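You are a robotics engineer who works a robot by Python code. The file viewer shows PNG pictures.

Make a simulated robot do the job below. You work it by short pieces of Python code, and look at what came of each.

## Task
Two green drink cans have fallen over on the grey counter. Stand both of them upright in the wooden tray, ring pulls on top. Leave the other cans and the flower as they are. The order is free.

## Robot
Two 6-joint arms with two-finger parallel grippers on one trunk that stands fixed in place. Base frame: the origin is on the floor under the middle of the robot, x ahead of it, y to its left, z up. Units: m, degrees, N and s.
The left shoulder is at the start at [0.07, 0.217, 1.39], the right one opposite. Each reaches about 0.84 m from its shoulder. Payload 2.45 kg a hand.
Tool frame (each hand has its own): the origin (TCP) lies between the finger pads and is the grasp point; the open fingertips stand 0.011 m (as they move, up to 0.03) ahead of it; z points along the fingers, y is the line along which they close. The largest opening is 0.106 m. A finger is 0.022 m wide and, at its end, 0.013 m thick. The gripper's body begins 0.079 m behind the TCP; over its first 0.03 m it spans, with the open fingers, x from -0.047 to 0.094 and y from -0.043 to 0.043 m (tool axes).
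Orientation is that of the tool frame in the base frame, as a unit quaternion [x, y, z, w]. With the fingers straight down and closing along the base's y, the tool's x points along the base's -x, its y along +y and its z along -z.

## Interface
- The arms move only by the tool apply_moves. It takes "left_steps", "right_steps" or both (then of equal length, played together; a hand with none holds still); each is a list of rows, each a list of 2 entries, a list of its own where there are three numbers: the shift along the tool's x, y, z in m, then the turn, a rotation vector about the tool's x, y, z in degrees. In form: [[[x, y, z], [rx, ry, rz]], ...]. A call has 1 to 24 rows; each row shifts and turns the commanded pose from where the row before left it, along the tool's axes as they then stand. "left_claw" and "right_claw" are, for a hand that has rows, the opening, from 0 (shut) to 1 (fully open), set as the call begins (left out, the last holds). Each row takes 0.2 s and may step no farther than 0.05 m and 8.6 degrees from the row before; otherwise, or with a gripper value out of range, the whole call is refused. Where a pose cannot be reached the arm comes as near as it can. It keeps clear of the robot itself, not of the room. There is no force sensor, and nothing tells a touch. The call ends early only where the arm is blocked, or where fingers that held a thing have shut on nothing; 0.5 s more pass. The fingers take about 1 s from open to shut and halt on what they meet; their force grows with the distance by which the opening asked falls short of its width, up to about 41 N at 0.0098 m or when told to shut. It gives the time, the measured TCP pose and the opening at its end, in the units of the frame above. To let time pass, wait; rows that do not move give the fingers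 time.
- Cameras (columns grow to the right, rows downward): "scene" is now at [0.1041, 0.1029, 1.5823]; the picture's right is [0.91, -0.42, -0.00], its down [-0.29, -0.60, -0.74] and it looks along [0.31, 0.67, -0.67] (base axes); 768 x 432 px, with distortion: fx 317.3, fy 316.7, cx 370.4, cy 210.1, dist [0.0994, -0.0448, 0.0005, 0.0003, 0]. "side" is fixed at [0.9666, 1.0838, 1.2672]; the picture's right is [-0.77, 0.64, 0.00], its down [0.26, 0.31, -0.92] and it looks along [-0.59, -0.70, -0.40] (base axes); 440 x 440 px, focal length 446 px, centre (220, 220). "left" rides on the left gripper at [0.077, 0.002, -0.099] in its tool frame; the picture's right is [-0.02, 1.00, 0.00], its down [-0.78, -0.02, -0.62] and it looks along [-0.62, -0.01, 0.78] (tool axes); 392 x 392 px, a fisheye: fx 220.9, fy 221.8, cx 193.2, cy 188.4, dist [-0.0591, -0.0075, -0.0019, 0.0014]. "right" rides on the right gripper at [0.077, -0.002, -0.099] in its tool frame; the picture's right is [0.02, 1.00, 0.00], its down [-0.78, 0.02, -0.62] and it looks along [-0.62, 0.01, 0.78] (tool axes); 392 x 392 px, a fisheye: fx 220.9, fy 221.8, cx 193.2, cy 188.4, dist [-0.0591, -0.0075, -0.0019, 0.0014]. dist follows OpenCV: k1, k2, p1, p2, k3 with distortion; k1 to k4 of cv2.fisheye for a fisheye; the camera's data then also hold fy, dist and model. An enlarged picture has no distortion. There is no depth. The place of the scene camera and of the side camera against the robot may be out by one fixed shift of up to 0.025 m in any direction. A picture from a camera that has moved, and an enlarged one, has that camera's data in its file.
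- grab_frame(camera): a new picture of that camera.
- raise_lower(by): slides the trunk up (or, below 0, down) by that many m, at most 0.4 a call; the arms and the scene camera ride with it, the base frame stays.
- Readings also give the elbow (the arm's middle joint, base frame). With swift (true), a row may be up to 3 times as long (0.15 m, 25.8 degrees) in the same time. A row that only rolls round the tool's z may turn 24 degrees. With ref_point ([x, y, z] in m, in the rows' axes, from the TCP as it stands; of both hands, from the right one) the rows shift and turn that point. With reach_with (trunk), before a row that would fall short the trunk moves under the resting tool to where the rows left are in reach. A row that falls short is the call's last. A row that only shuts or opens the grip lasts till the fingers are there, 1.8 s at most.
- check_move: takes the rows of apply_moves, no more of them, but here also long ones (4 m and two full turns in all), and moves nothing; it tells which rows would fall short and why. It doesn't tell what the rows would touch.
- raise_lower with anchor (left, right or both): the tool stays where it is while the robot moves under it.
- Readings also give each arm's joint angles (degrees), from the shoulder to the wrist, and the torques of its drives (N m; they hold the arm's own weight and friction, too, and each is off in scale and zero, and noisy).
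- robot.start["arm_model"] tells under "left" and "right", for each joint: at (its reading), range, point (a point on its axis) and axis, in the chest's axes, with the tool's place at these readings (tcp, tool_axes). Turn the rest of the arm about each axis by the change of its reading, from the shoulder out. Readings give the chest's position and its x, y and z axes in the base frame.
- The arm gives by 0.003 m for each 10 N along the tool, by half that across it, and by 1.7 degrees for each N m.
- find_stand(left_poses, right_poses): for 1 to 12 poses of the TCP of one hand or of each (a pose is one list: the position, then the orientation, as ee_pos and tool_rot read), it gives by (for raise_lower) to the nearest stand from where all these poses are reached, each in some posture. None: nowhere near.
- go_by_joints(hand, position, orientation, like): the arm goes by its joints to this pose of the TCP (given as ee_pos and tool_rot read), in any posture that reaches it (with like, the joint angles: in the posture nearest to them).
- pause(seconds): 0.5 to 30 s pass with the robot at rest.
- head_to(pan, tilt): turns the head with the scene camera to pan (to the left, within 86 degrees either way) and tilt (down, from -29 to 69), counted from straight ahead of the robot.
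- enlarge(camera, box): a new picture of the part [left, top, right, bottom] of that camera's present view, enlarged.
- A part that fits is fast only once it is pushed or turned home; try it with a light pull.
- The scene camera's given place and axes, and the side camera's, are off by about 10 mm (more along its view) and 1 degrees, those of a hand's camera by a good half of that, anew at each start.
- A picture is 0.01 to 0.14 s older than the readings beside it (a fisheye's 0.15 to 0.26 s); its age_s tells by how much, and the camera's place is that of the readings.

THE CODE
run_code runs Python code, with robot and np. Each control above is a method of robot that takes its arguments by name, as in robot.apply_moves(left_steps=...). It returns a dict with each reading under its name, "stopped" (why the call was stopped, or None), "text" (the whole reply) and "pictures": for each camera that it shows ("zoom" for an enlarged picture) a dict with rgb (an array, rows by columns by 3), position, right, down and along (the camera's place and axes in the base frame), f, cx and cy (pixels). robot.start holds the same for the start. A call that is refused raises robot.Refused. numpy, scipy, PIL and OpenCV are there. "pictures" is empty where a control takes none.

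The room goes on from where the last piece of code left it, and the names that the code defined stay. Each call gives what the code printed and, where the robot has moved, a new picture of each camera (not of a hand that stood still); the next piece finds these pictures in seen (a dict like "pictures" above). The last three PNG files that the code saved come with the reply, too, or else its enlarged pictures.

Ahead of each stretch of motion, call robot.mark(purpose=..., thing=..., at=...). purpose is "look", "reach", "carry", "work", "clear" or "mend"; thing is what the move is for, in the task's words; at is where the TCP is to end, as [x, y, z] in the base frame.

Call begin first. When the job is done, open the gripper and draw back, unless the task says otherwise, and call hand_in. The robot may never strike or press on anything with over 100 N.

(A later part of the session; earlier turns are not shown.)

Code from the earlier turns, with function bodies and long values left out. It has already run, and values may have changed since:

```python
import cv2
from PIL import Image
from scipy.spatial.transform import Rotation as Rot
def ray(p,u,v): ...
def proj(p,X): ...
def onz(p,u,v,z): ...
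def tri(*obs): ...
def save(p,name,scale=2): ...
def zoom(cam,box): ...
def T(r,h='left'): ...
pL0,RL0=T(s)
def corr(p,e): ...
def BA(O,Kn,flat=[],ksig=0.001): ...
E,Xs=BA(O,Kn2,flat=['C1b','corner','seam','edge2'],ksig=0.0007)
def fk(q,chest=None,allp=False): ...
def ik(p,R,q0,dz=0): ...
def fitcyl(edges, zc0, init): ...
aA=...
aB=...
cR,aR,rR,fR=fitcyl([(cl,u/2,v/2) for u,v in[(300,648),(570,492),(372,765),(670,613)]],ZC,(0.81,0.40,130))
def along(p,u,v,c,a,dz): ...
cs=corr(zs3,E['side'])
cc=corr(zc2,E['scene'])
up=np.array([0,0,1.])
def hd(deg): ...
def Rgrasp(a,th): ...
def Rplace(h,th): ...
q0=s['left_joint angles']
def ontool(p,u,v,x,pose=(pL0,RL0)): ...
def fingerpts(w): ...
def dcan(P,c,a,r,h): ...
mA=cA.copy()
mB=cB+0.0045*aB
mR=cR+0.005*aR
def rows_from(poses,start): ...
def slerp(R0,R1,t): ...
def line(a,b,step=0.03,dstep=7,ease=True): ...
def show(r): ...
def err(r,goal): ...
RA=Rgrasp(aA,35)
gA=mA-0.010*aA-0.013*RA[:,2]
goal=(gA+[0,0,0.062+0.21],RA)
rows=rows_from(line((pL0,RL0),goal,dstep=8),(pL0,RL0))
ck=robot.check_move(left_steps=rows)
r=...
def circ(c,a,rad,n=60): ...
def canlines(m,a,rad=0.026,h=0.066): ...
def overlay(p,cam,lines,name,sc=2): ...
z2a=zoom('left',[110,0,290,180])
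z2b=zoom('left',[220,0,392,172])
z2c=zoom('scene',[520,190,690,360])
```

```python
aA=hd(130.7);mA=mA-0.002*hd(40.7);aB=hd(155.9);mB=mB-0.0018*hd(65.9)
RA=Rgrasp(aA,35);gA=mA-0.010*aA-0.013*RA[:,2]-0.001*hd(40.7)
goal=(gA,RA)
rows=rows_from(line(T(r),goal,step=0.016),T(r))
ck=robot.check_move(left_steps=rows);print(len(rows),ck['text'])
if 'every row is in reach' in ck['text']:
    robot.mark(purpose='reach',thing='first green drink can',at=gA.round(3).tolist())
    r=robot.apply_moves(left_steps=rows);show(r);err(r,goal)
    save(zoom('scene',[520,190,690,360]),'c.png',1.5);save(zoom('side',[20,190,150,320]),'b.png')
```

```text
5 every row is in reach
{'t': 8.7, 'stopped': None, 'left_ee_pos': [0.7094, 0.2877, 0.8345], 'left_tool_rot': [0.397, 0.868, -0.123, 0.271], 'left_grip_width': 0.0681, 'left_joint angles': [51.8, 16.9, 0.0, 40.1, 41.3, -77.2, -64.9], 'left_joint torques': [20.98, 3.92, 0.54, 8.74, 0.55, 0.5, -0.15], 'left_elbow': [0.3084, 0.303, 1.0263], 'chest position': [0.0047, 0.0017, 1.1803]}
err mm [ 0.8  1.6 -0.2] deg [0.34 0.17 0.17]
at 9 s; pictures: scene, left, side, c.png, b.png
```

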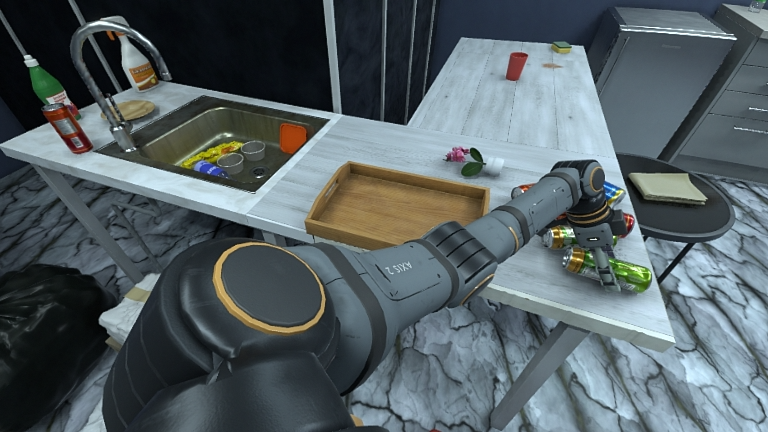

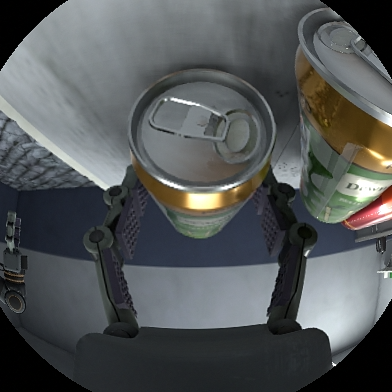

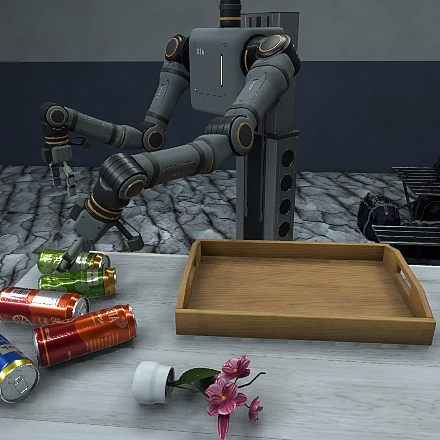

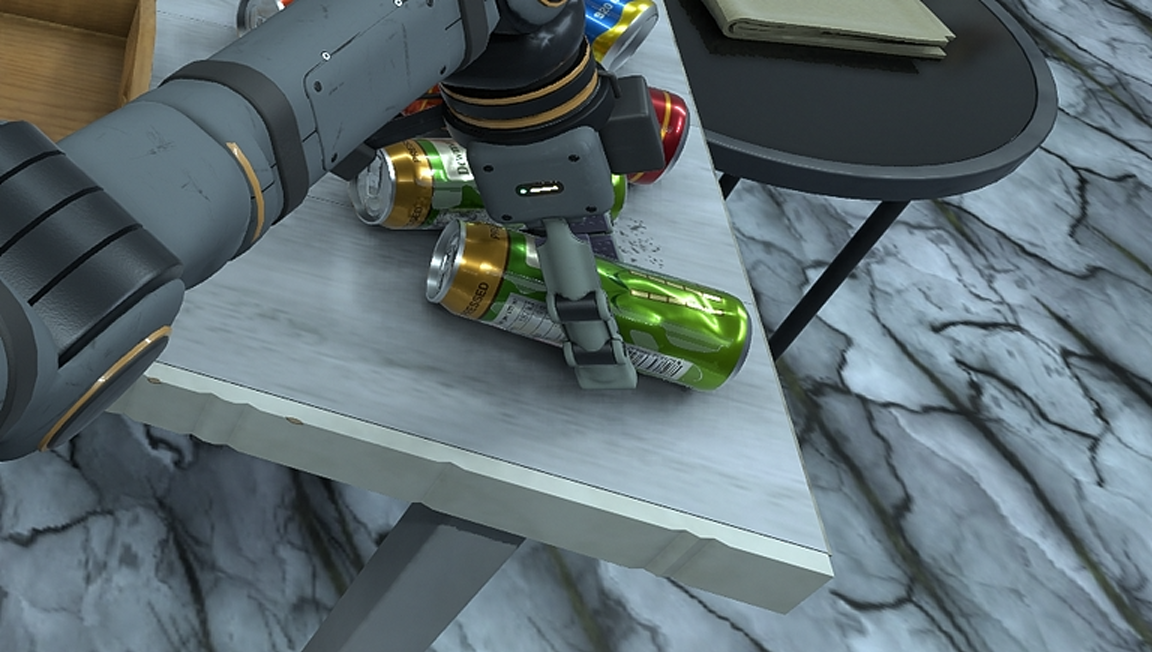

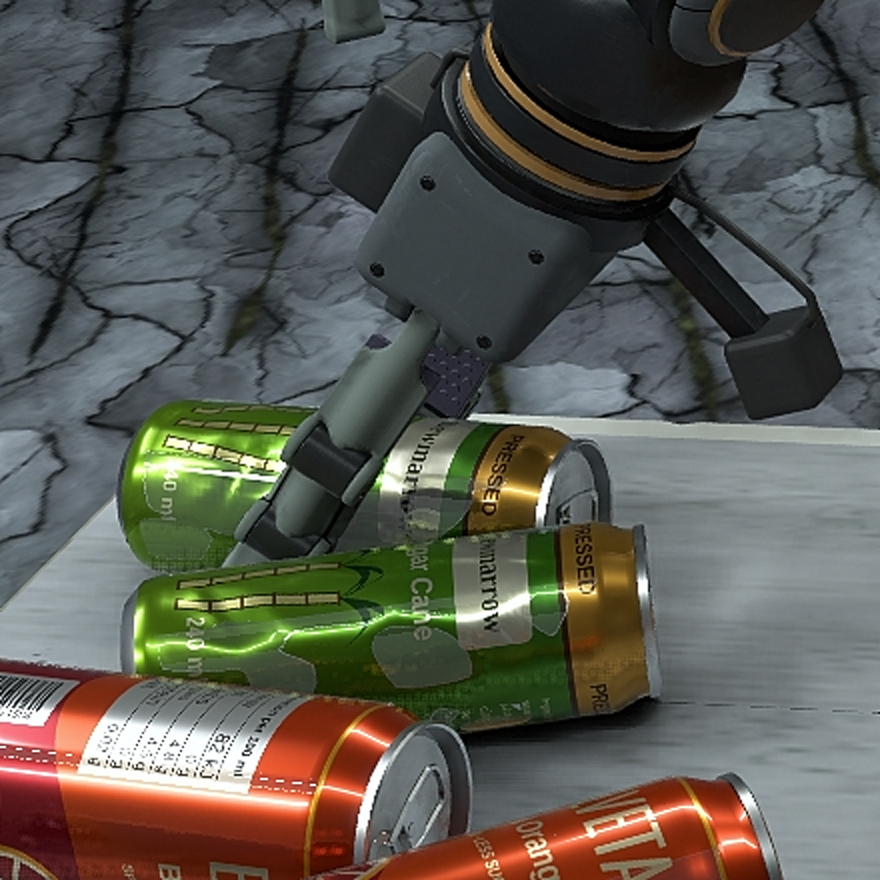

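```python
r3=r
r=robot.apply_moves(left_steps=[[[0,0,0],[0,0,0]]],left_claw=0.043/0.106);show(r);err(r,goal)
r4=r
z4=zoom('left',[100,55,300,255]);overlay(z4,'left',canlines(mA,aA),'a.png',2.5)
from scipy.interpolate import CubicSpline
def bez(P,t):
    P=[np.array(x,float) for x in P]
    while len(P)>1:P=[(1-t)*a+t*b for a,b in zip(P[:-1],P[1:])]
    return P[0]
def smooth(t,a,b):
    t=np.clip((t-a)/(b-a),0,1);return 0.4*t+0.6*(3*t*t-2*t**3)
def resample(f,step=0.035,dstep=7.5,n=None):
    ts=np.linspace(0,1,400);ps=[f(t) for t in ts]
    ds=[max(np.linalg.norm(b[0]-a[0])/step,np.degrees(Rot.from_matrix(a[1].T@b[1]).magnitude())/dstep) for a,b in zip(ps[:-1],ps[1:])]
    S=np.r_[0,np.cumsum(ds)];n=n or int(np.ceil(S[-1]+2))
    w=np.ones(n);w[0]=w[-1]=.33;w[1]=w[-2]=.67;u=np.cumsum(w)/w.sum()
    return [f(np.interp(x*S[-1],S,ts)) for x in u]
def carry(p0,h0,p1,h1,th=35,lift=0.13,over=0.06):
    def f(t):
        p=bez([p0,p0+[0,0,lift],(p0+p1)/2*[1,1,0]+[0,0,p1[2]+over],p1+[0,0,over],p1],t)
        k=smooth(t,0.17,0.88)
        return p,Rgrasp(hd(h0+(h1-h0)*k),th-90*k)
    return f
# can in the tool frame
p,R=T(r);botA=R.T@(mA-0.066*aA-p);axA=R.T@aA;print(botA,axA)
botA[1]=0
RP=Rplace(100,35);ZT=0.808
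pPA=np.array([0.43,0.66,ZT])-RP@botA;print(pPA)
poses=resample(carry(p,130.7,pPA+[0,0,0.035],100))
rows=rows_from(poses,T(r));print(len(rows),robot.check_move(left_steps=rows)['text'])
q=r['left_joint angles']
for pp,RR in poses:
    q,e=ik(pp,RR,q,-0.21);b=pp+RR@botA;ax=RR@axA
    P=np.vstack([circ(b+t*ax,ax,0.026,24) for t in np.linspace(0,.132,8)])
    print(pp.round(3),q,e,'low',P[:,2].min().round(3),'bottom',b.round(3),'wall',round(float((b-Xs['C0t'])@hd(136)),3),'B',round(dcan(np.vstack([P,fingerpts(.052)@RR.T+pp]),mB,aB,.026,.066),3))
```

```text
{'t': 9.4, 'stopped': None, 'left_ee_pos': [0.7091, 0.2882, 0.8355], 'left_tool_rot': [0.397, 0.868, -0.124, 0.27], 'left_grip_width': 0.052, 'left_joint angles': [51.8, 17.0, 0.0, 40.2, 41.4, -77.4, -64.8], 'left_joint torques': [20.13, 4.26, 0.12, 8.77, 0.58, 0.45, -0.14], 'left_elbow': [0.311, 0.3045, 1.0273], 'chest position': [0.0046, 0.0017, 1.1803]}
err mm [0.5 2.1 0.8] deg [0.28 0.31 0.13]
[-0.04673866 -0.00090248  0.04616594] [ 0.82332306  0.00223476 -0.56756862]
[0.43191165 0.64915852 0.87276576]
19 left hand would fall short: row 9, 10, 11, 12, 13 (row 9: joint 5 at its end (1 is at the shoulder); short by 0.015 m and 4.0 degrees; another posture of the arm reaches the last pose; with reach_with the robot looks for a place from which the rows are in reach)
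[0.709 0.289 0.847] [ 52.3  17.2   0.   40.6  41.7 -78.1 -64.5] 0.0 low 0.809 bottom [0.751 0.24  0.836] wall -0.298 B 0.008
[0.705 0.293 0.868] [ 51.6  18.3   0.   45.4  42.2 -81.6 -62.2] 0.0 low 0.831 bottom [0.747 0.244 0.857] wall -0.292 B 0.012
[0.694 0.308 0.896] [ 50.   21.    0.   52.2  44.3 -86.4 -59.6] 0.0 low 0.858 bottom [0.736 0.259 0.885] wall -0.273 B 0.023
[0.677 0.33  0.916] [ 49.9  23.8   0.   56.   44.5 -91.9 -58.8] 0.0 low 0.876 bottom [0.718 0.281 0.902] wall -0.246 B 0.04
[0.658 0.354 0.93 ] [ 51.4  25.5   0.   57.2  41.3 -98.5 -60.3] 0.0 low 0.884 bottom [0.697 0.305 0.909] wall -0.214 B 0.052
[0.639 0.38  0.939] [  53.    26.8    0.    57.6   36.5 -104.7  -63.3] 0.0 low 0.887 bottom [0.674 0.331 0.912] wall -0.179 B 0.054
[0.62  0.404 0.946] [  54.1   27.7    0.    58.1   30.8 -109.8  -67.3] 0.0 low 0.888 bottom [0.651 0.357 0.912] wall -0.144 B 0.048
[0.602 0.428 0.95 ] [  54.3   28.3    0.    59.1   24.6 -113.8  -71.9] 0.0 low 0.887 bottom [0.629 0.383 0.91 ] wall -0.11 B 0.055
[0.584 0.451 0.954] [  53.5   29.2    0.    60.4   19.  -115.   -76.9] 7.7 low 0.886 bottom [0.607 0.41  0.907] wall -0.076 B 0.075
[0.567 0.473 0.955] [  51.8   30.1    0.    62.3   13.2 -115.   -82.1] 16.3 low 0.884 bottom [0.585 0.437 0.904] wall -0.042 B 0.098
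[0.55  0.496 0.956] [  49.    31.1    0.    65.4    7.2 -115.   -87.1] 20.9 low 0.883 bottom [0.564 0.464 0.9  ] wall -0.007 B 0.123
[0.533 0.518 0.956] [  45.3   32.3    0.    69.7    1.5 -115.   -91.6] 21.3 low 0.882 bottom [0.543 0.492 0.897] wall 0.027 B 0.149
[0.516 0.54  0.955] [  41.1   33.7    0.    74.1   -3.6 -115.   -95.7] 17.3 low 0.881 bottom [0.522 0.521 0.893] wall 0.062 B 0.178
[0.499 0.562 0.953] [  36.6   35.6    0.    78.2   -7.7 -115.   -98.9] 9.5 low 0.88 bottom [0.502 0.551 0.889] wall 0.097 B 0.207
[0.481 0.585 0.95 ] [  31.7   38.1    0.    82.   -10.3 -114.5 -101. ] 0.0 low 0.878 bottom [0.482 0.581 0.884] wall 0.132 B 0.239
[0.463 0.609 0.944] [  24.9   41.6    0.    85.5  -11.6 -110.8 -100.8] 0.0 low 0.875 bottom [0.462 0.612 0.878] wall 0.168 B 0.262
[0.444 0.633 0.933] [  17.1   45.8    0.    88.   -11.7 -105.9  -98.2] 0.0 low 0.868 bottom [0.442 0.644 0.868] wall 0.205 B 0.282
[0.434 0.647 0.918] [  13.7   48.3    0.    87.4   -8.6 -103.4  -95.4] 0.0 low 0.853 bottom [0.432 0.658 0.854] wall 0.222 B 0.293
[0.432 0.649 0.908] [  12.8   48.     0.    86.6   -8.7 -102.   -94.5] 0.0 low 0.843 bottom [0.43  0.66  0.843] wall 0.225 B 0.293
at 9 s; pictures: scene, left, side, a.png
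```

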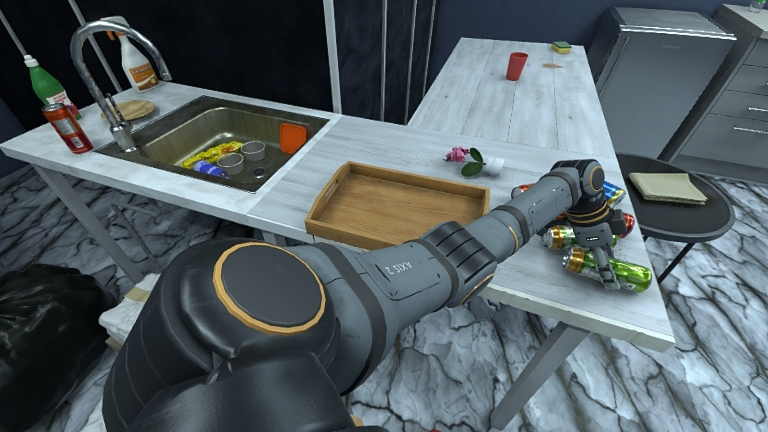

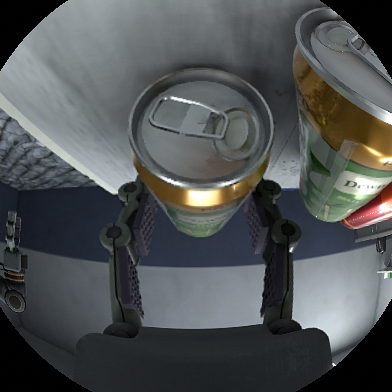

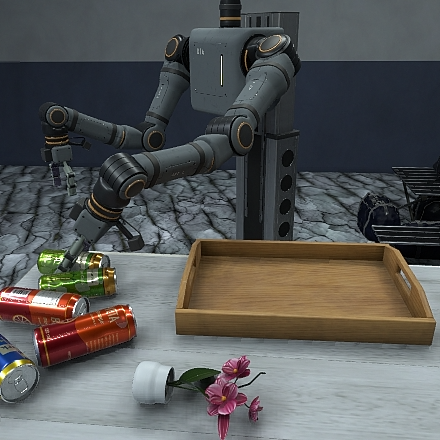

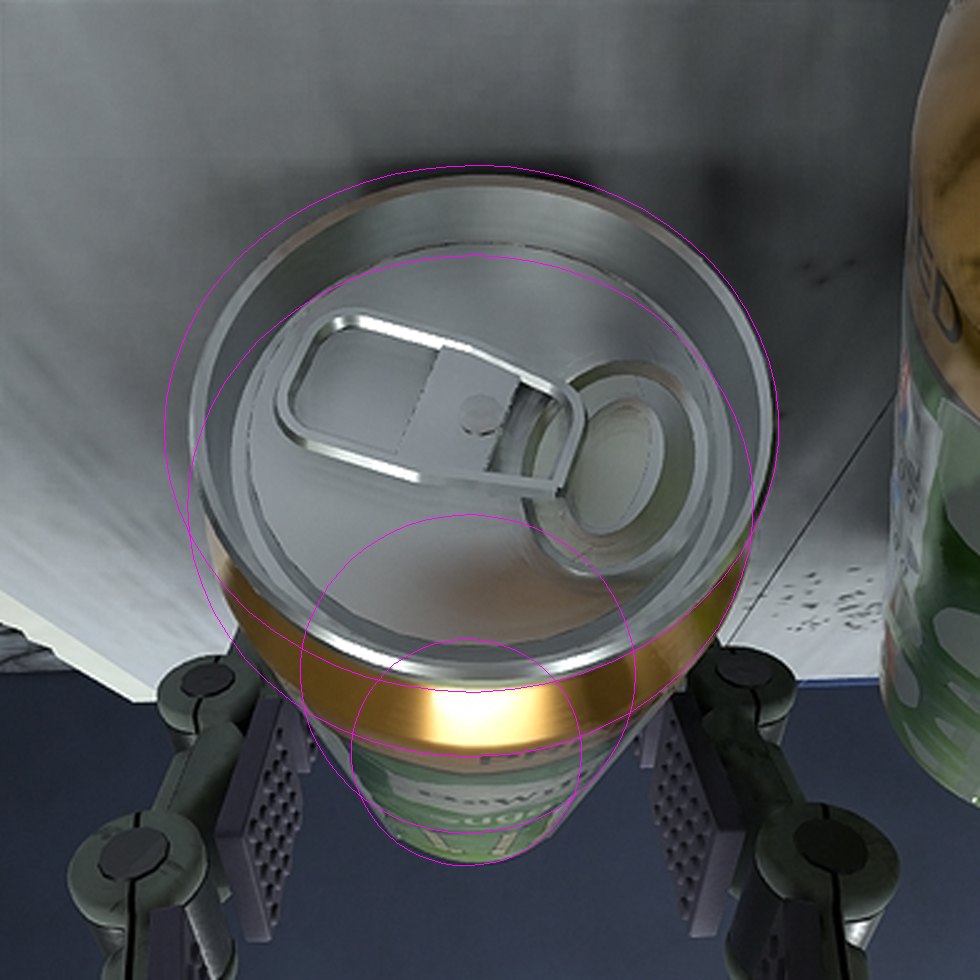

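```python
def carry(p0,h0,p1,h1,th=35,lift=0.13,over=0.06,bow=0.0,kr=(0.17,0.88),kh=(0.17,0.88)):
    def f(t):
        p=bez([p0,p0+[0,0,lift],(p0+p1)/2*[1,1,0]+[0,0,p1[2]+over]+bow*hd(35),p1+[0,0,over],p1],t)
        return p,Rgrasp(hd(h0+(h1-h0)*smooth(t,*kh)),th-90*smooth(t,*kr))
    return f
print('end wall top',tri((cs,752/2,288/2),(cc,273/1.5,174/1.5)))
for xy in((0.43,0.66),(0.45,0.665)):
 for h1 in(100,92):
  for bow in(0,0.08,0.14):
    RP=Rplace(h1,35);pp1=np.array([*xy,ZT+.035])-RP@botA
    poses=resample(carry(p,130.7,pp1,h1,bow=bow,kr=(.17,.8),kh=(.25,.7)))
    q=r['left_joint angles'];Q=[];ee=[]
    for pp,RR in poses:
        q,e=ik(pp,RR,q,-0.21);Q.append(q);ee.append(e)
    Q=np.array(Q);print(xy,h1,bow,len(poses),Q[:,5].min(),Q[:,3].min(),max(ee),np.abs(np.diff(Q,axis=0)).max(0))
```

```text
end wall top (array([0.3183, 0.7565, 0.905 ]), [0.0051, 0.0051])
(0.43, 0.66) 100 0 20 -115.0 40.6 19.0 [6.1 5.9 0.  6.7 6.8 6.9 6. ]
(0.43, 0.66) 100 0.08 20 -113.5 40.5 0.0 [7.  6.3 0.  6.4 7.5 5.8 5.1]
(0.43, 0.66) 100 0.14 20 -108.5 21.5 0.0 [7.7 6.5 0.  8.5 8.4 4.6 5.2]
(0.43, 0.66) 92 0 20 -115.0 40.7 17.2 [7.3 7.4 0.  6.9 7.5 7.  6.4]
(0.43, 0.66) 92 0.08 20 -113.3 40.6 0.0 [8.  7.9 0.  7.2 8.3 6.  6.3]
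(0.43, 0.66) 92 0.14 21 -108.3 21.7 0.0 [8.1 7.8 0.  8.5 9.  4.6 6.3]
(0.45, 0.665) 100 0 20 -115.0 40.6 9.9 [5.7 5.1 0.  6.3 6.9 6.7 5.9]
(0.45, 0.665) 100 0.08 20 -110.7 36.8 0.0 [6.6 5.5 0.  6.5 7.4 5.5 5. ]
(0.45, 0.665) 100 0.14 20 -105.3 10.9 3.2 [11.   5.6  0.  17.2 10.7  6.1  6.5]
(0.45, 0.665) 92 0 20 -115.0 40.7 8.9 [6.8 6.2 0.  6.5 6.6 6.9 6.3]
(0.45, 0.665) 92 0.08 20 -110.8 36.6 0.0 [7.6 6.6 0.  7.3 7.3 5.7 5.7]
(0.45, 0.665) 92 0.14 21 -105.4 10.9 3.1 [ 9.4  6.6  0.  14.4  9.6  6.1  6.6]
at 9 s; pictures: none, as the robot has not moved
```

```python
wt=tri((cs,828/2,405/2),(cc,273/1.5,174/1.5));print('end wall top',wt)
RP=Rplace(100,35);xyA=(0.44,0.665);pPA=np.array([*xyA,ZT])-RP@botA
poses=resample(carry(p,130.7,pPA+[0,0,.03],100,bow=0.10,over=0.07,lift=0.14,kr=(.17,.82),kh=(.25,.72)))
rows=rows_from(poses,T(r));ck=robot.check_move(left_steps=rows)['text'];print(len(rows),ck)
ok=True
for pp,RR in poses:
    b=pp+RR@botA;ax=RR@axA
    P=np.vstack([circ(b+t*ax,ax,0.026,24) for t in np.linspace(0,.132,8)])
    w=float((b-Xs['C0t'])@hd(136))
    if -0.2<w<0.07 and P[:,2].min()<wt[0][2]+0.018: ok=False
    print(pp.round(3),'low',P[:,2].min().round(3),'wall',round(w,3))
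if ok and 'every row is in reach' in ck:
    robot.mark(purpose='carry',thing='first green drink can',at=pPA.round(3).tolist())
    r=robot.apply_moves(left_steps=rows);show(r);err(r,poses[-1])
```

```text
end wall top (array([0.3301, 0.8079, 0.859 ]), [0.0001, 0.0001])
20 every row is in reach
[0.709 0.289 0.847] low 0.809 wall -0.298
[0.708 0.294 0.869] low 0.831 wall -0.293
[0.702 0.312 0.897] low 0.86 wall -0.277
[0.693 0.337 0.919] low 0.879 wall -0.253
[0.681 0.365 0.934] low 0.888 wall -0.223
[0.668 0.392 0.944] low 0.891 wall -0.191
[0.655 0.416 0.95 ] low 0.891 wall -0.161
[0.642 0.439 0.954] low 0.891 wall -0.131
[0.629 0.46  0.958] low 0.89 wall -0.101
[0.615 0.481 0.96 ] low 0.889 wall -0.07
[0.6   0.501 0.961] low 0.888 wall -0.039
[0.584 0.521 0.961] low 0.887 wall -0.007
[0.568 0.541 0.961] low 0.886 wall 0.025
[0.55  0.561 0.959] low 0.885 wall 0.059
[0.53  0.582 0.957] low 0.885 wall 0.094
[0.507 0.604 0.952] low 0.883 wall 0.133
[0.482 0.625 0.944] low 0.878 wall 0.171
[0.457 0.644 0.93 ] low 0.865 wall 0.203
[0.444 0.653 0.914] low 0.849 wall 0.219
[0.442 0.654 0.903] low 0.838 wall 0.221
{'t': 14.0, 'stopped': None, 'left_ee_pos': [0.4427, 0.6552, 0.9032], 'left_tool_rot': [0.572, 0.679, 0.296, -0.351], 'left_grip_width': 0.052, 'left_joint angles': [14.9, 46.6, 0.0, 83.9, -10.1, -100.3, -95.6], 'left_joint torques': [11.5, 14.41, 0.01, 7.42, -1.5, 0.23, -0.1], 'left_elbow': [0.1512, 0.4306, 0.9913], 'chest position': [0.0038, 0.0022, 1.1801]}
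err mm [0.8 1.  0.4] deg [-0.3  -0.08 -0.24]
at 14 s; pictures: scene, left, side
```

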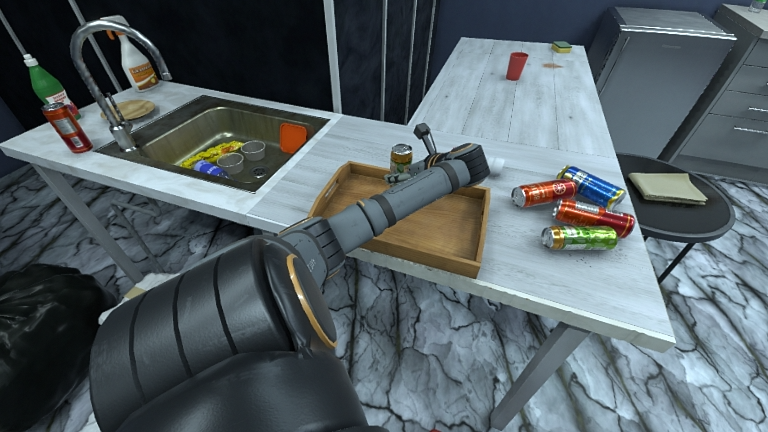

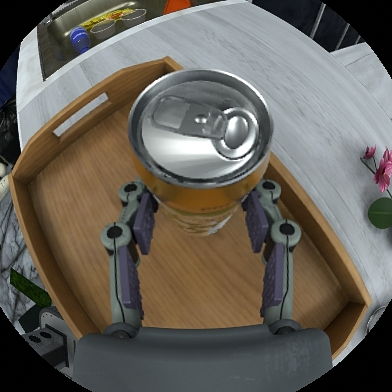

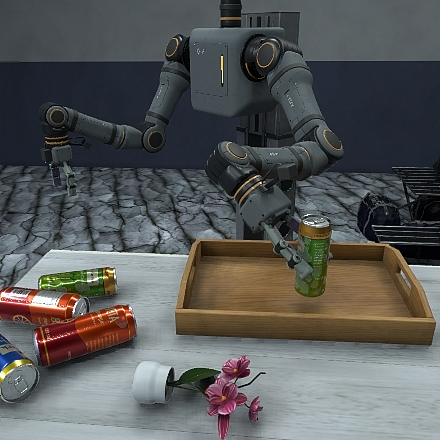

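```python
r5=r;P5=dict(seen)
p,R=T(r);b=p+R@botA;ax=R@axA;print(b,ax)
fl=np.array([[0.645,0.576,ZT],[0.372,0.84,ZT],[0.207,0.663,ZT],[0.477,0.403,ZT],[0.645,0.576,ZT]])
fl=np.vstack([np.linspace(a_,b_,20) for a_,b_ in zip(fl[:-1],fl[1:])])
z5a=zoom('side',[260,205,370,315]);overlay(z5a,'side',canlines(b+.066*ax,ax)+[circ(b,ax,.021),circ(b*[1,1,0]+[0,0,ZT],up,.021)],'a.png',2)
z5b=zoom('left',[0,30,200,230]);overlay(z5b,'left',[fl[18:44],[Xs['C2t']]],'b.png',2.5)
z5c=zoom('scene',[295,150,505,290]);overlay(z5c,'scene',[fl,[Xs['C2t']],[Xs['C1t']],[Xs['C0t']]],'c.png',2)
```

```text
[0.44091893 0.66571141 0.83837613] [-3.65913146e-04  1.28003758e-02  9.99918005e-01]
at 14 s; pictures: a.png, b.png, c.png
```

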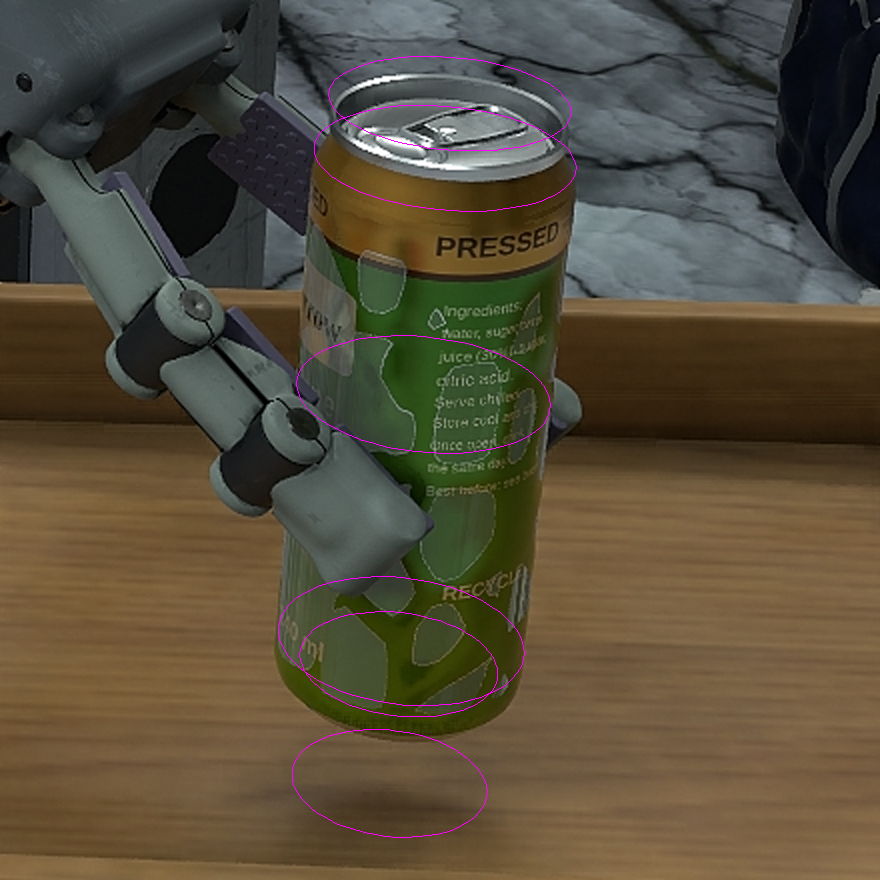

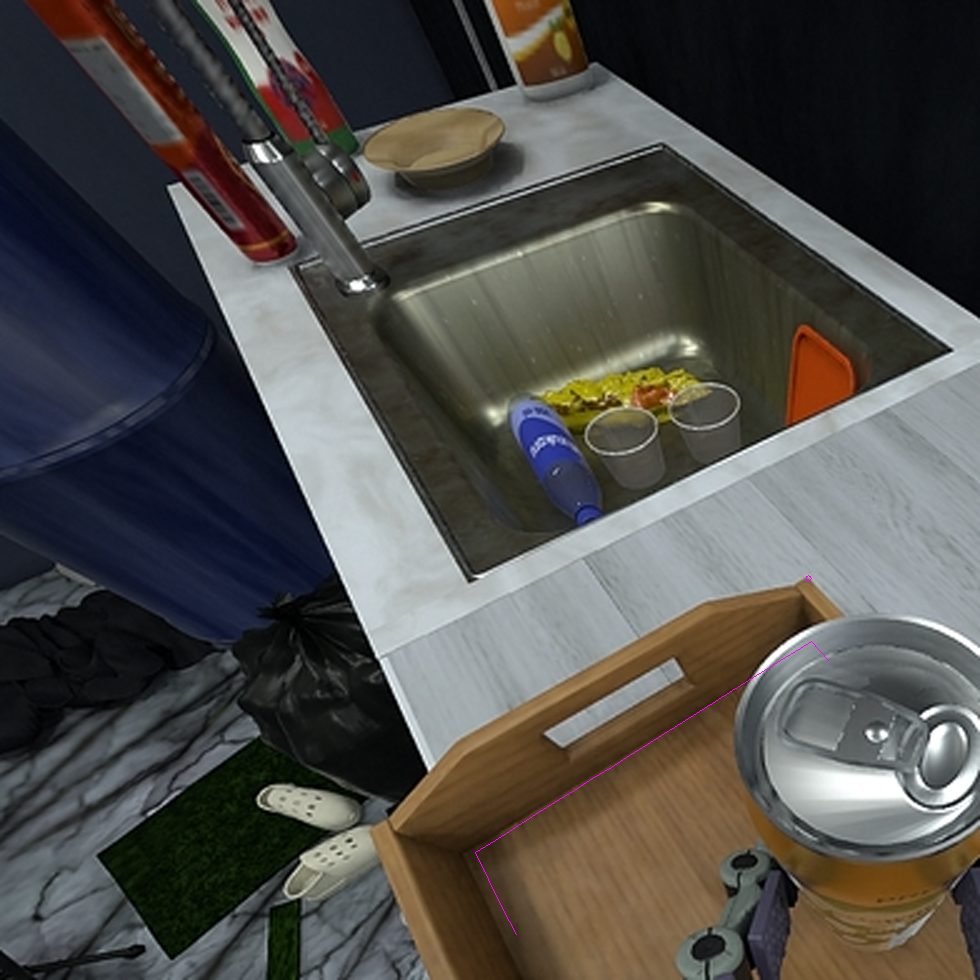

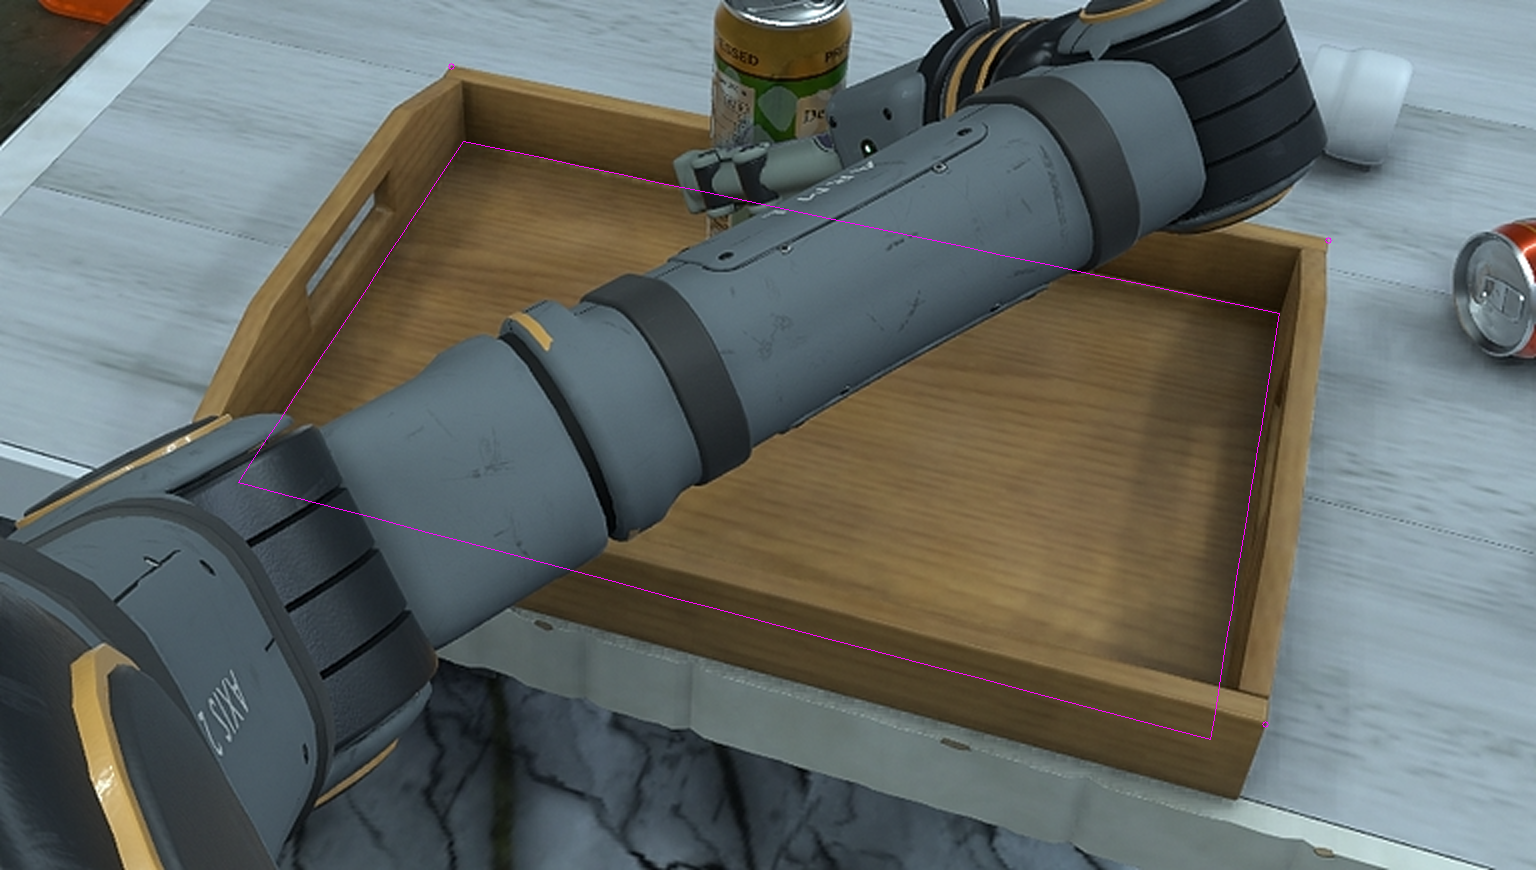

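```python
q=corr(z5a,E['side'])
k1=ontool(z4,745/2.5,668/2.5,.014,T(r4));k2=ontool(z4,835/2.5,847/2.5,.014,T(r4));k1b=ontool(z4,207/2.5,679/2.5,.014,T(r4));k2b=ontool(z4,133/2.5,855/2.5,.014,T(r4))
print(k1,k2,k1b,k2b)
print(proj(q,[p+R@k1b,p+R@k2b])*2,'seen (304,424),(195,304)')
for d in(0,.002,.004,.006):
    print(d,[(proj(q,circ(b+(t-d)*ax,ax,rr))[:,1].max()*2).round() for t,rr in((0,.021),(.004,.0245),(.008,.026))],'seen 742 / 737')
    uv=proj(q,circ(b+(.132-d)*ax,ax,.0232))*2;print('   top',uv.min(0).round(),uv.max(0).round(),'seen 331,74 / 566,170')
print('tray floor corners',tri((corr(z5b,E['left']),473/2.5,850/2.5),(cs,700/2,317/2)),tri((corr(z5c,E['scene']),464/2,142/2),(cc,324/1.5,181/1.5)))
print('outer bottom C0',onz(corr(z5c,E['scene']),1241/2,798/2,.798),onz(corr(z5c,E['scene']),1267/2,722/2,.8425))
z5d=zoom('left',[280,230,392,345]);overlay(z5d,'left',[fl[:8],fl[-8:],[Xs['C1t']]],'b.png',2.5)
z5e=zoom('scene',[500,160,660,270]);overlay(z5e,'scene',canlines(mB,aB)+canlines(mR,aR,.029,.074),'c.png',2)
```

```text
[ 0.014   0.038  -0.0018] [ 0.014   0.0387 -0.0339] [ 0.014  -0.0376 -0.0021] [ 0.014  -0.0384 -0.0337]
[[495.09594561 275.80557404]
 [397.68183115 166.43188605]] seen (304,424),(195,304)
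0 [np.float64(717.0), np.float64(710.0), np.float64(698.0)] seen 742 / 737
   top [332.  58.] [568. 149.] seen 331,74 / 566,170
0.002 [np.float64(725.0), np.float64(718.0), np.float64(706.0)] seen 742 / 737
   top [331.  67.] [567. 159.] seen 331,74 / 566,170
0.004 [np.float64(733.0), np.float64(726.0), np.float64(714.0)] seen 742 / 737
   top [331.  76.] [566. 168.] seen 331,74 / 566,170
0.006 [np.float64(741.0), np.float64(734.0), np.float64(722.0)] seen 742 / 737
   top [330.  84.] [565. 177.] seen 331,74 / 566,170
tray floor corners (array([0.2063, 0.6641, 0.8086]), [0.0006, 0.0006]) (array([0.3721, 0.8386, 0.8086]), [0.0005, 0.0005])
outer bottom C0 [0.47763316 0.38387165 0.798     ] [0.47527007 0.38265966 0.8425    ]
at 14 s; pictures: b.png, c.png
```

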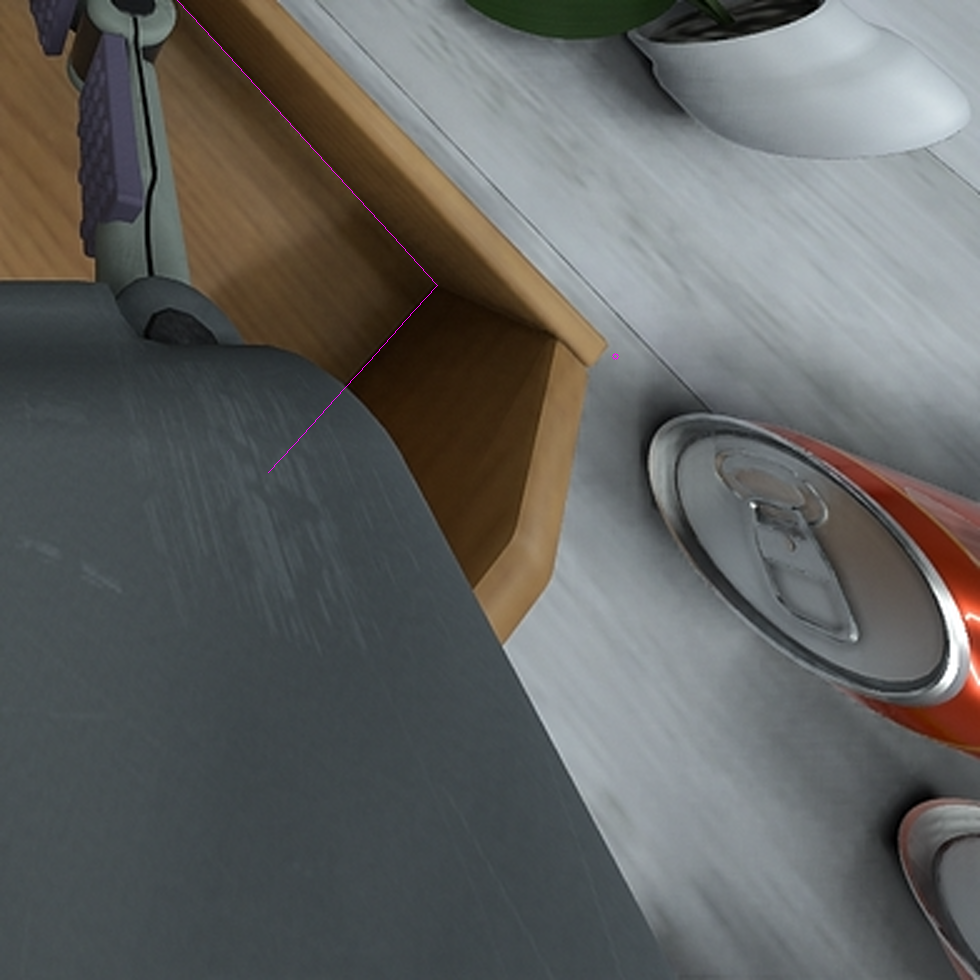

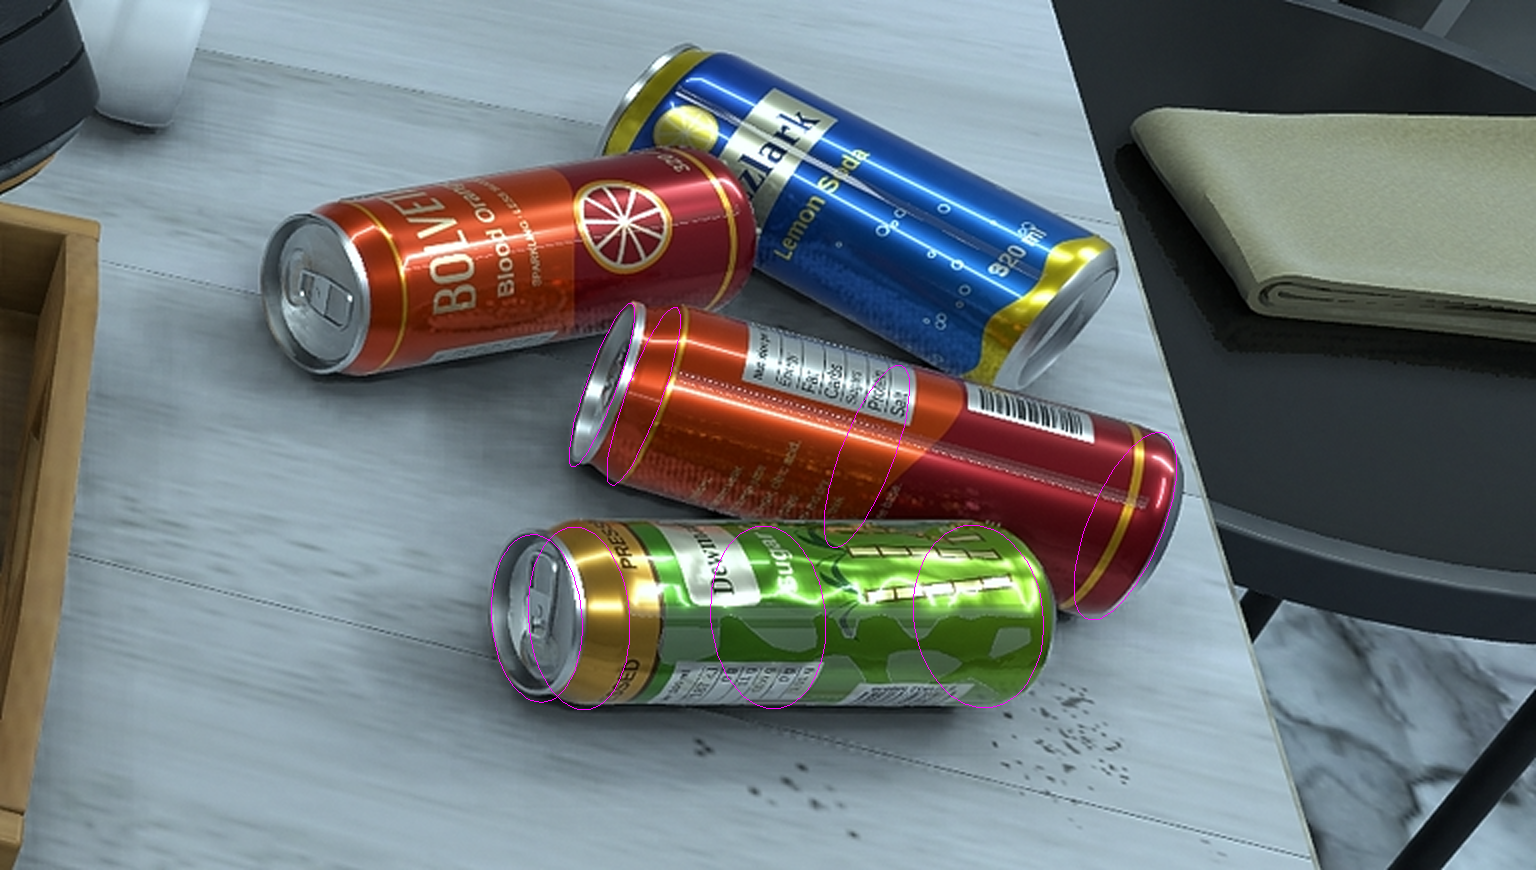

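```python
uv=proj(q,[p+R@k1,p+R@k2])*2;print(uv,'seen (304,424),(195,304)')
bias=np.clip(((424-uv[0,1])+(304-uv[1,1]))/2/4500,-.001,.004);d=0.0062-bias;print('d',d)
botA2=botA-d*axA
gap=(p+R@botA2)[2]-ZT;print('gap',gap)
Rg=Rot.from_rotvec(np.cross(ax,up)*0.7).as_matrix()@R
goal=(p+R@botA2-[0,0,gap+0.001]-Rg@botA2,Rg)
poses=[(p+t*(goal[0]-p),slerp(R,Rg,t)) for t in(.3,.62,.85,.95,1)]
robot.mark(purpose='carry',thing='first green drink can',at=goal[0].round(3).tolist())
r=robot.apply_moves(left_steps=rows_from(poses,T(r)));show(r);err(r,goal)
p,R=T(r);b=p+R@botA2
z6=zoom('side',[260,205,370,315]);overlay(z6,'side',[[p+R@k1]],'a.png',2)
```

```text
[[309.18701089 402.6925396 ]
 [201.3261749  284.47445382]] seen (304,424),(195,304)
d 0.0021999999999999997
gap 0.028176311288674594
{'t': 15.2, 'stopped': None, 'left_ee_pos': [0.4433, 0.6556, 0.8756], 'left_tool_rot': [0.57, 0.677, 0.299, -0.356], 'left_grip_width': 0.052, 'left_joint angles': [14.7, 43.4, 0.0, 80.6, -13.8, -97.0, -94.5], 'left_joint torques': [11.25, 12.93, -0.3, 6.93, -1.47, 0.29, -0.13], 'left_elbow': [0.1518, 0.4203, 0.9784], 'chest position': [0.0037, 0.0021, 1.1801]}
err mm [0.6 1.  1.7] deg [0.2  0.19 0.07]
at 15 s; pictures: scene, left, side, a.png
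```

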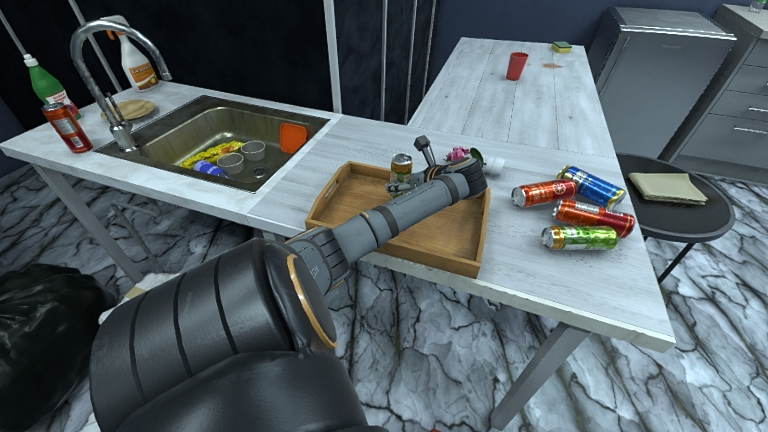

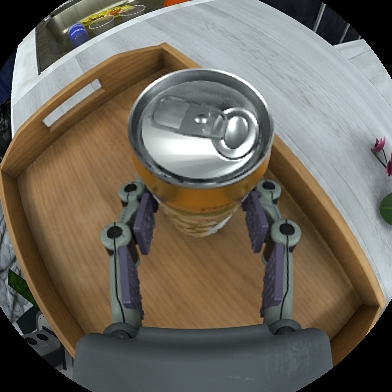

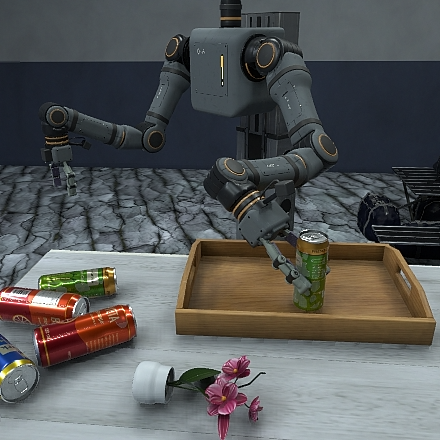

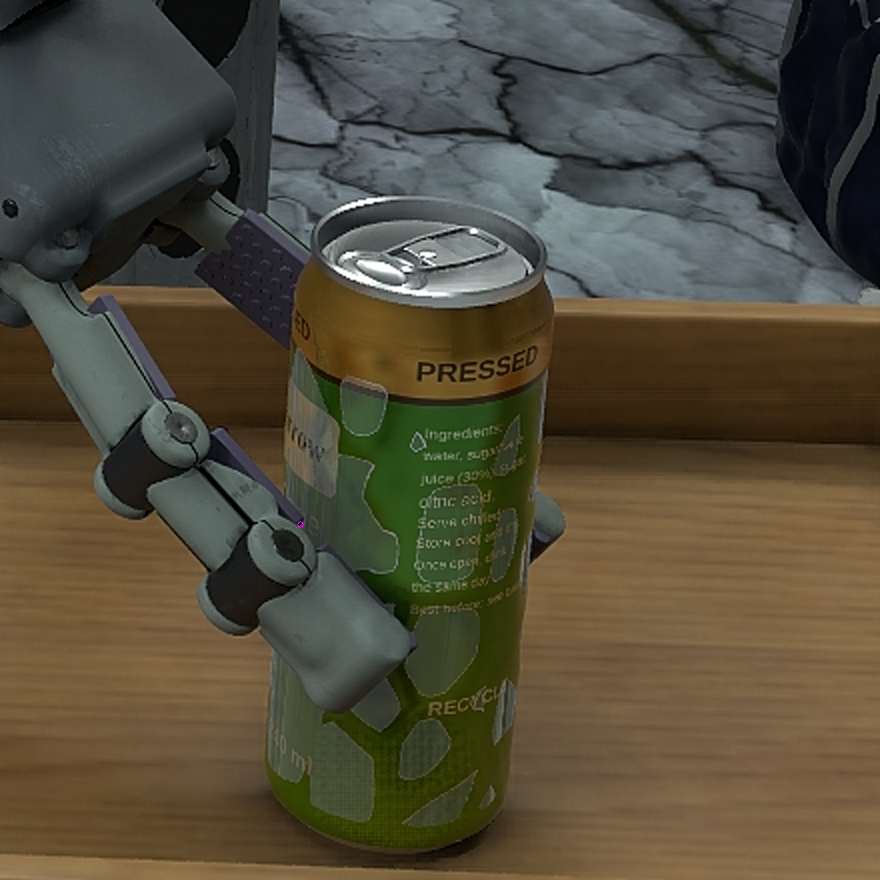

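```python
goal=(p-[0,0,0.002],R)
r=robot.apply_moves(left_steps=rows_from([goal],T(r)));show(r);err(r,goal)
save(zoom('side',[260,205,370,315]),'a.png')
p,R=T(r);bA=p+R@botA2;print(bA)
mB=mB+0.0008*hd(65.9)-0.001*aB
RB=Rgrasp(aB,35);gB=mB+0.012*aB-0.013*RB[:,2];print(gB)
def back(p0,h0,p1,h1,th=35,bow=0.1,kr=(0.3,0.95),kh=(0.45,0.95),zt=0.97):
    def f(t):
        pp=bez([p0,p0-0.11*hd(h0)+[0,0,0.045],(p0+p1)/2*[1,1,0]+[0,0,zt]+bow*hd(35),p1+[0,0,0.05],p1],t)
        return pp,Rgrasp(hd(h0+(h1-h0)*smooth(t,*kh)),th-90+90*smooth(t,*kr))
    return f
posesB=resample(back(p,100,gB+[0,0,0.055],155.9,bow=0.06),dstep=8)
rowsB=rows_from(posesB,T(r));print(len(rowsB),robot.check_move(left_steps=rowsB)['text'])
camb=np.array([[x,y,z] for x in(.07,.11) for y in(-.02,.02) for z in(-.08,-.12)])
body=np.array([[x,y,z] for x in(-.055,0,.04) for y in(-.043,0,.043) for z in(-.079,-.12)])
qq=r['left_joint angles']
for pp,RR in posesB:
    qq,e=ik(pp,RR,qq,-0.21);F=fingerpts(.072)@RR.T+pp;Cb=camb@RR.T+pp;Bd=body@RR.T+pp
    print(pp.round(3),qq,e,'lowF',F[:,2].min().round(3),'lowC',Cb[:,2].min().round(3),'wallC',((Cb-Xs['C0t'])@hd(136)).max().round(3),'A',round(dcan(np.vstack([F,Cb,Bd]),bA+[0,0,.067],up,.026,.067),3))
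F=fingerpts(.072)@RB.T+gB;print('red clearance',dcan(F,mR,aR,.029,.074),'cam wall',((camb@RB.T+gB-Xs['C0t'])@hd(136)).max())
```

```text
{'t': 15.7, 'stopped': None, 'left_ee_pos': [0.4432, 0.6553, 0.8755], 'left_tool_rot': [0.569, 0.677, 0.301, -0.357], 'left_grip_width': 0.052, 'left_joint angles': [14.7, 43.2, 0.0, 80.4, -14.3, -96.8, -94.4], 'left_joint torques': [10.51, 9.78, 0.09, 6.13, -0.23, 0.15, -0.12], 'left_elbow': [0.1524, 0.4182, 0.9794], 'chest position': [0.0019, 0.001, 1.1804]}
err mm [-0.1 -0.3  1.9] deg [ 0.26 -0.09  0.03]
[0.44126186 0.66691438 0.80866743]
[0.71726529 0.37849258 0.83447074]
21 left hand would fall short: row 12, 13 (row 12: the arm is stretched; short by 0.016 m and 8.0 degrees; another posture of the arm reaches the last pose; with reach_with the robot looks for a place from which the rows are in reach)
[0.445 0.645 0.88 ] [ 15.6  42.2   0.   81.  -14.7 -98.3 -95.1] 0.0 lowF 0.858 lowC 0.983 wallC 0.214 A 0.01
[0.453 0.627 0.889] [  17.2   39.8    0.    82.8  -17.6 -101.   -96.6] 0.0 lowF 0.867 lowC 0.992 wallC 0.195 A 0.01
[0.472 0.602 0.902] [  21.5   34.9    0.    82.7  -23.4 -103.4  -99.7] 0.0 lowF 0.88 lowC 1.005 wallC 0.165 A 0.022
[0.495 0.581 0.914] [  26.8   29.6    0.    80.   -29.7 -104.1 -102.4] 0.0 lowF 0.892 lowC 1.017 wallC 0.133 A 0.043
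[0.521 0.562 0.923] [  32.6   24.6    0.    75.3  -35.5 -103.6 -103.9] 0.0 lowF 0.901 lowC 1.026 wallC 0.101 A 0.067
[0.547 0.543 0.931] [  39.2   21.8    0.    69.6  -34.7 -104.2 -104.4] 0.0 lowF 0.908 lowC 1.036 wallC 0.078 A 0.095
[0.573 0.525 0.936] [  46.3   20.3    0.    63.   -30.  -105.  -104. ] 0.0 lowF 0.912 lowC 1.042 wallC 0.061 A 0.124
[0.594 0.51  0.938] [  53.3   19.5    0.    54.7  -24.8 -105.3 -101.7] 0.0 lowF 0.914 lowC 1.044 wallC 0.05 A 0.15
[0.611 0.497 0.939] [  60.8   19.1    0.    44.1  -20.1 -104.3  -97.2] 0.0 lowF 0.914 lowC 1.043 wallC 0.042 A 0.174
[0.625 0.485 0.94 ] [  68.9   18.9    0.    31.4  -15.7 -101.3  -92.1] 0.0 lowF 0.915 lowC 1.04 wallC 0.036 A 0.196
[0.638 0.473 0.939] [ 80.8  19.    0.   10.9 -12.8 -92.9 -86.4] 1.7 lowF 0.914 lowC 1.035 wallC 0.031 A 0.195
[0.65  0.462 0.938] [ 81.2  19.8   0.   10.9  -6.5 -92.1 -82.4] 7.0 lowF 0.914 lowC 1.029 wallC 0.026 A 0.193
[0.661 0.452 0.936] [ 81.2  20.6   0.   10.9  -0.4 -90.9 -78.1] 9.9 lowF 0.913 lowC 1.021 wallC 0.021 A 0.193
[0.671 0.441 0.934] [ 81.   21.3   0.   10.9   5.5 -89.2 -73.7] 10.2 lowF 0.911 lowC 1.009 wallC 0.016 A 0.193
[0.68  0.43  0.931] [ 80.4  21.9   0.   10.9  11.2 -87.  -69.4] 8.1 lowF 0.907 lowC 0.995 wallC 0.013 A 0.196
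[0.689 0.42  0.927] [ 79.6  22.4   0.   10.9  16.6 -84.4 -65.3] 3.8 lowF 0.903 lowC 0.979 wallC 0.008 A 0.201
[0.697 0.409 0.923] [ 83.6  22.6   0.    2.   20.  -77.  -63.1] 1.3 lowF 0.898 lowC 0.961 wallC 0.004 A 0.2
[0.705 0.399 0.917] [ 82.2  22.6   0.    2.   24.8 -73.5 -60.1] 9.3 lowF 0.892 lowC 0.942 wallC -0.002 A 0.202
[0.712 0.388 0.909] [ 80.5  22.5   0.    2.   29.6 -69.4 -57.6] 18.6 lowF 0.884 lowC 0.921 wallC -0.011 A 0.21
[0.716 0.381 0.9  ] [ 78.9  22.3   0.    2.   33.1 -66.  -56.7] 25.2 lowF 0.875 lowC 0.902 wallC -0.018 A 0.219
[0.717 0.378 0.889] [ 77.9  21.9   0.    2.   33.8 -64.5 -56.9] 24.2 lowF 0.865 lowC 0.892 wallC -0.021 A 0.222
red clearance 0.007645058353465493 cam wall -0.020927390879850814
at 16 s; pictures: scene, side, a.png
```

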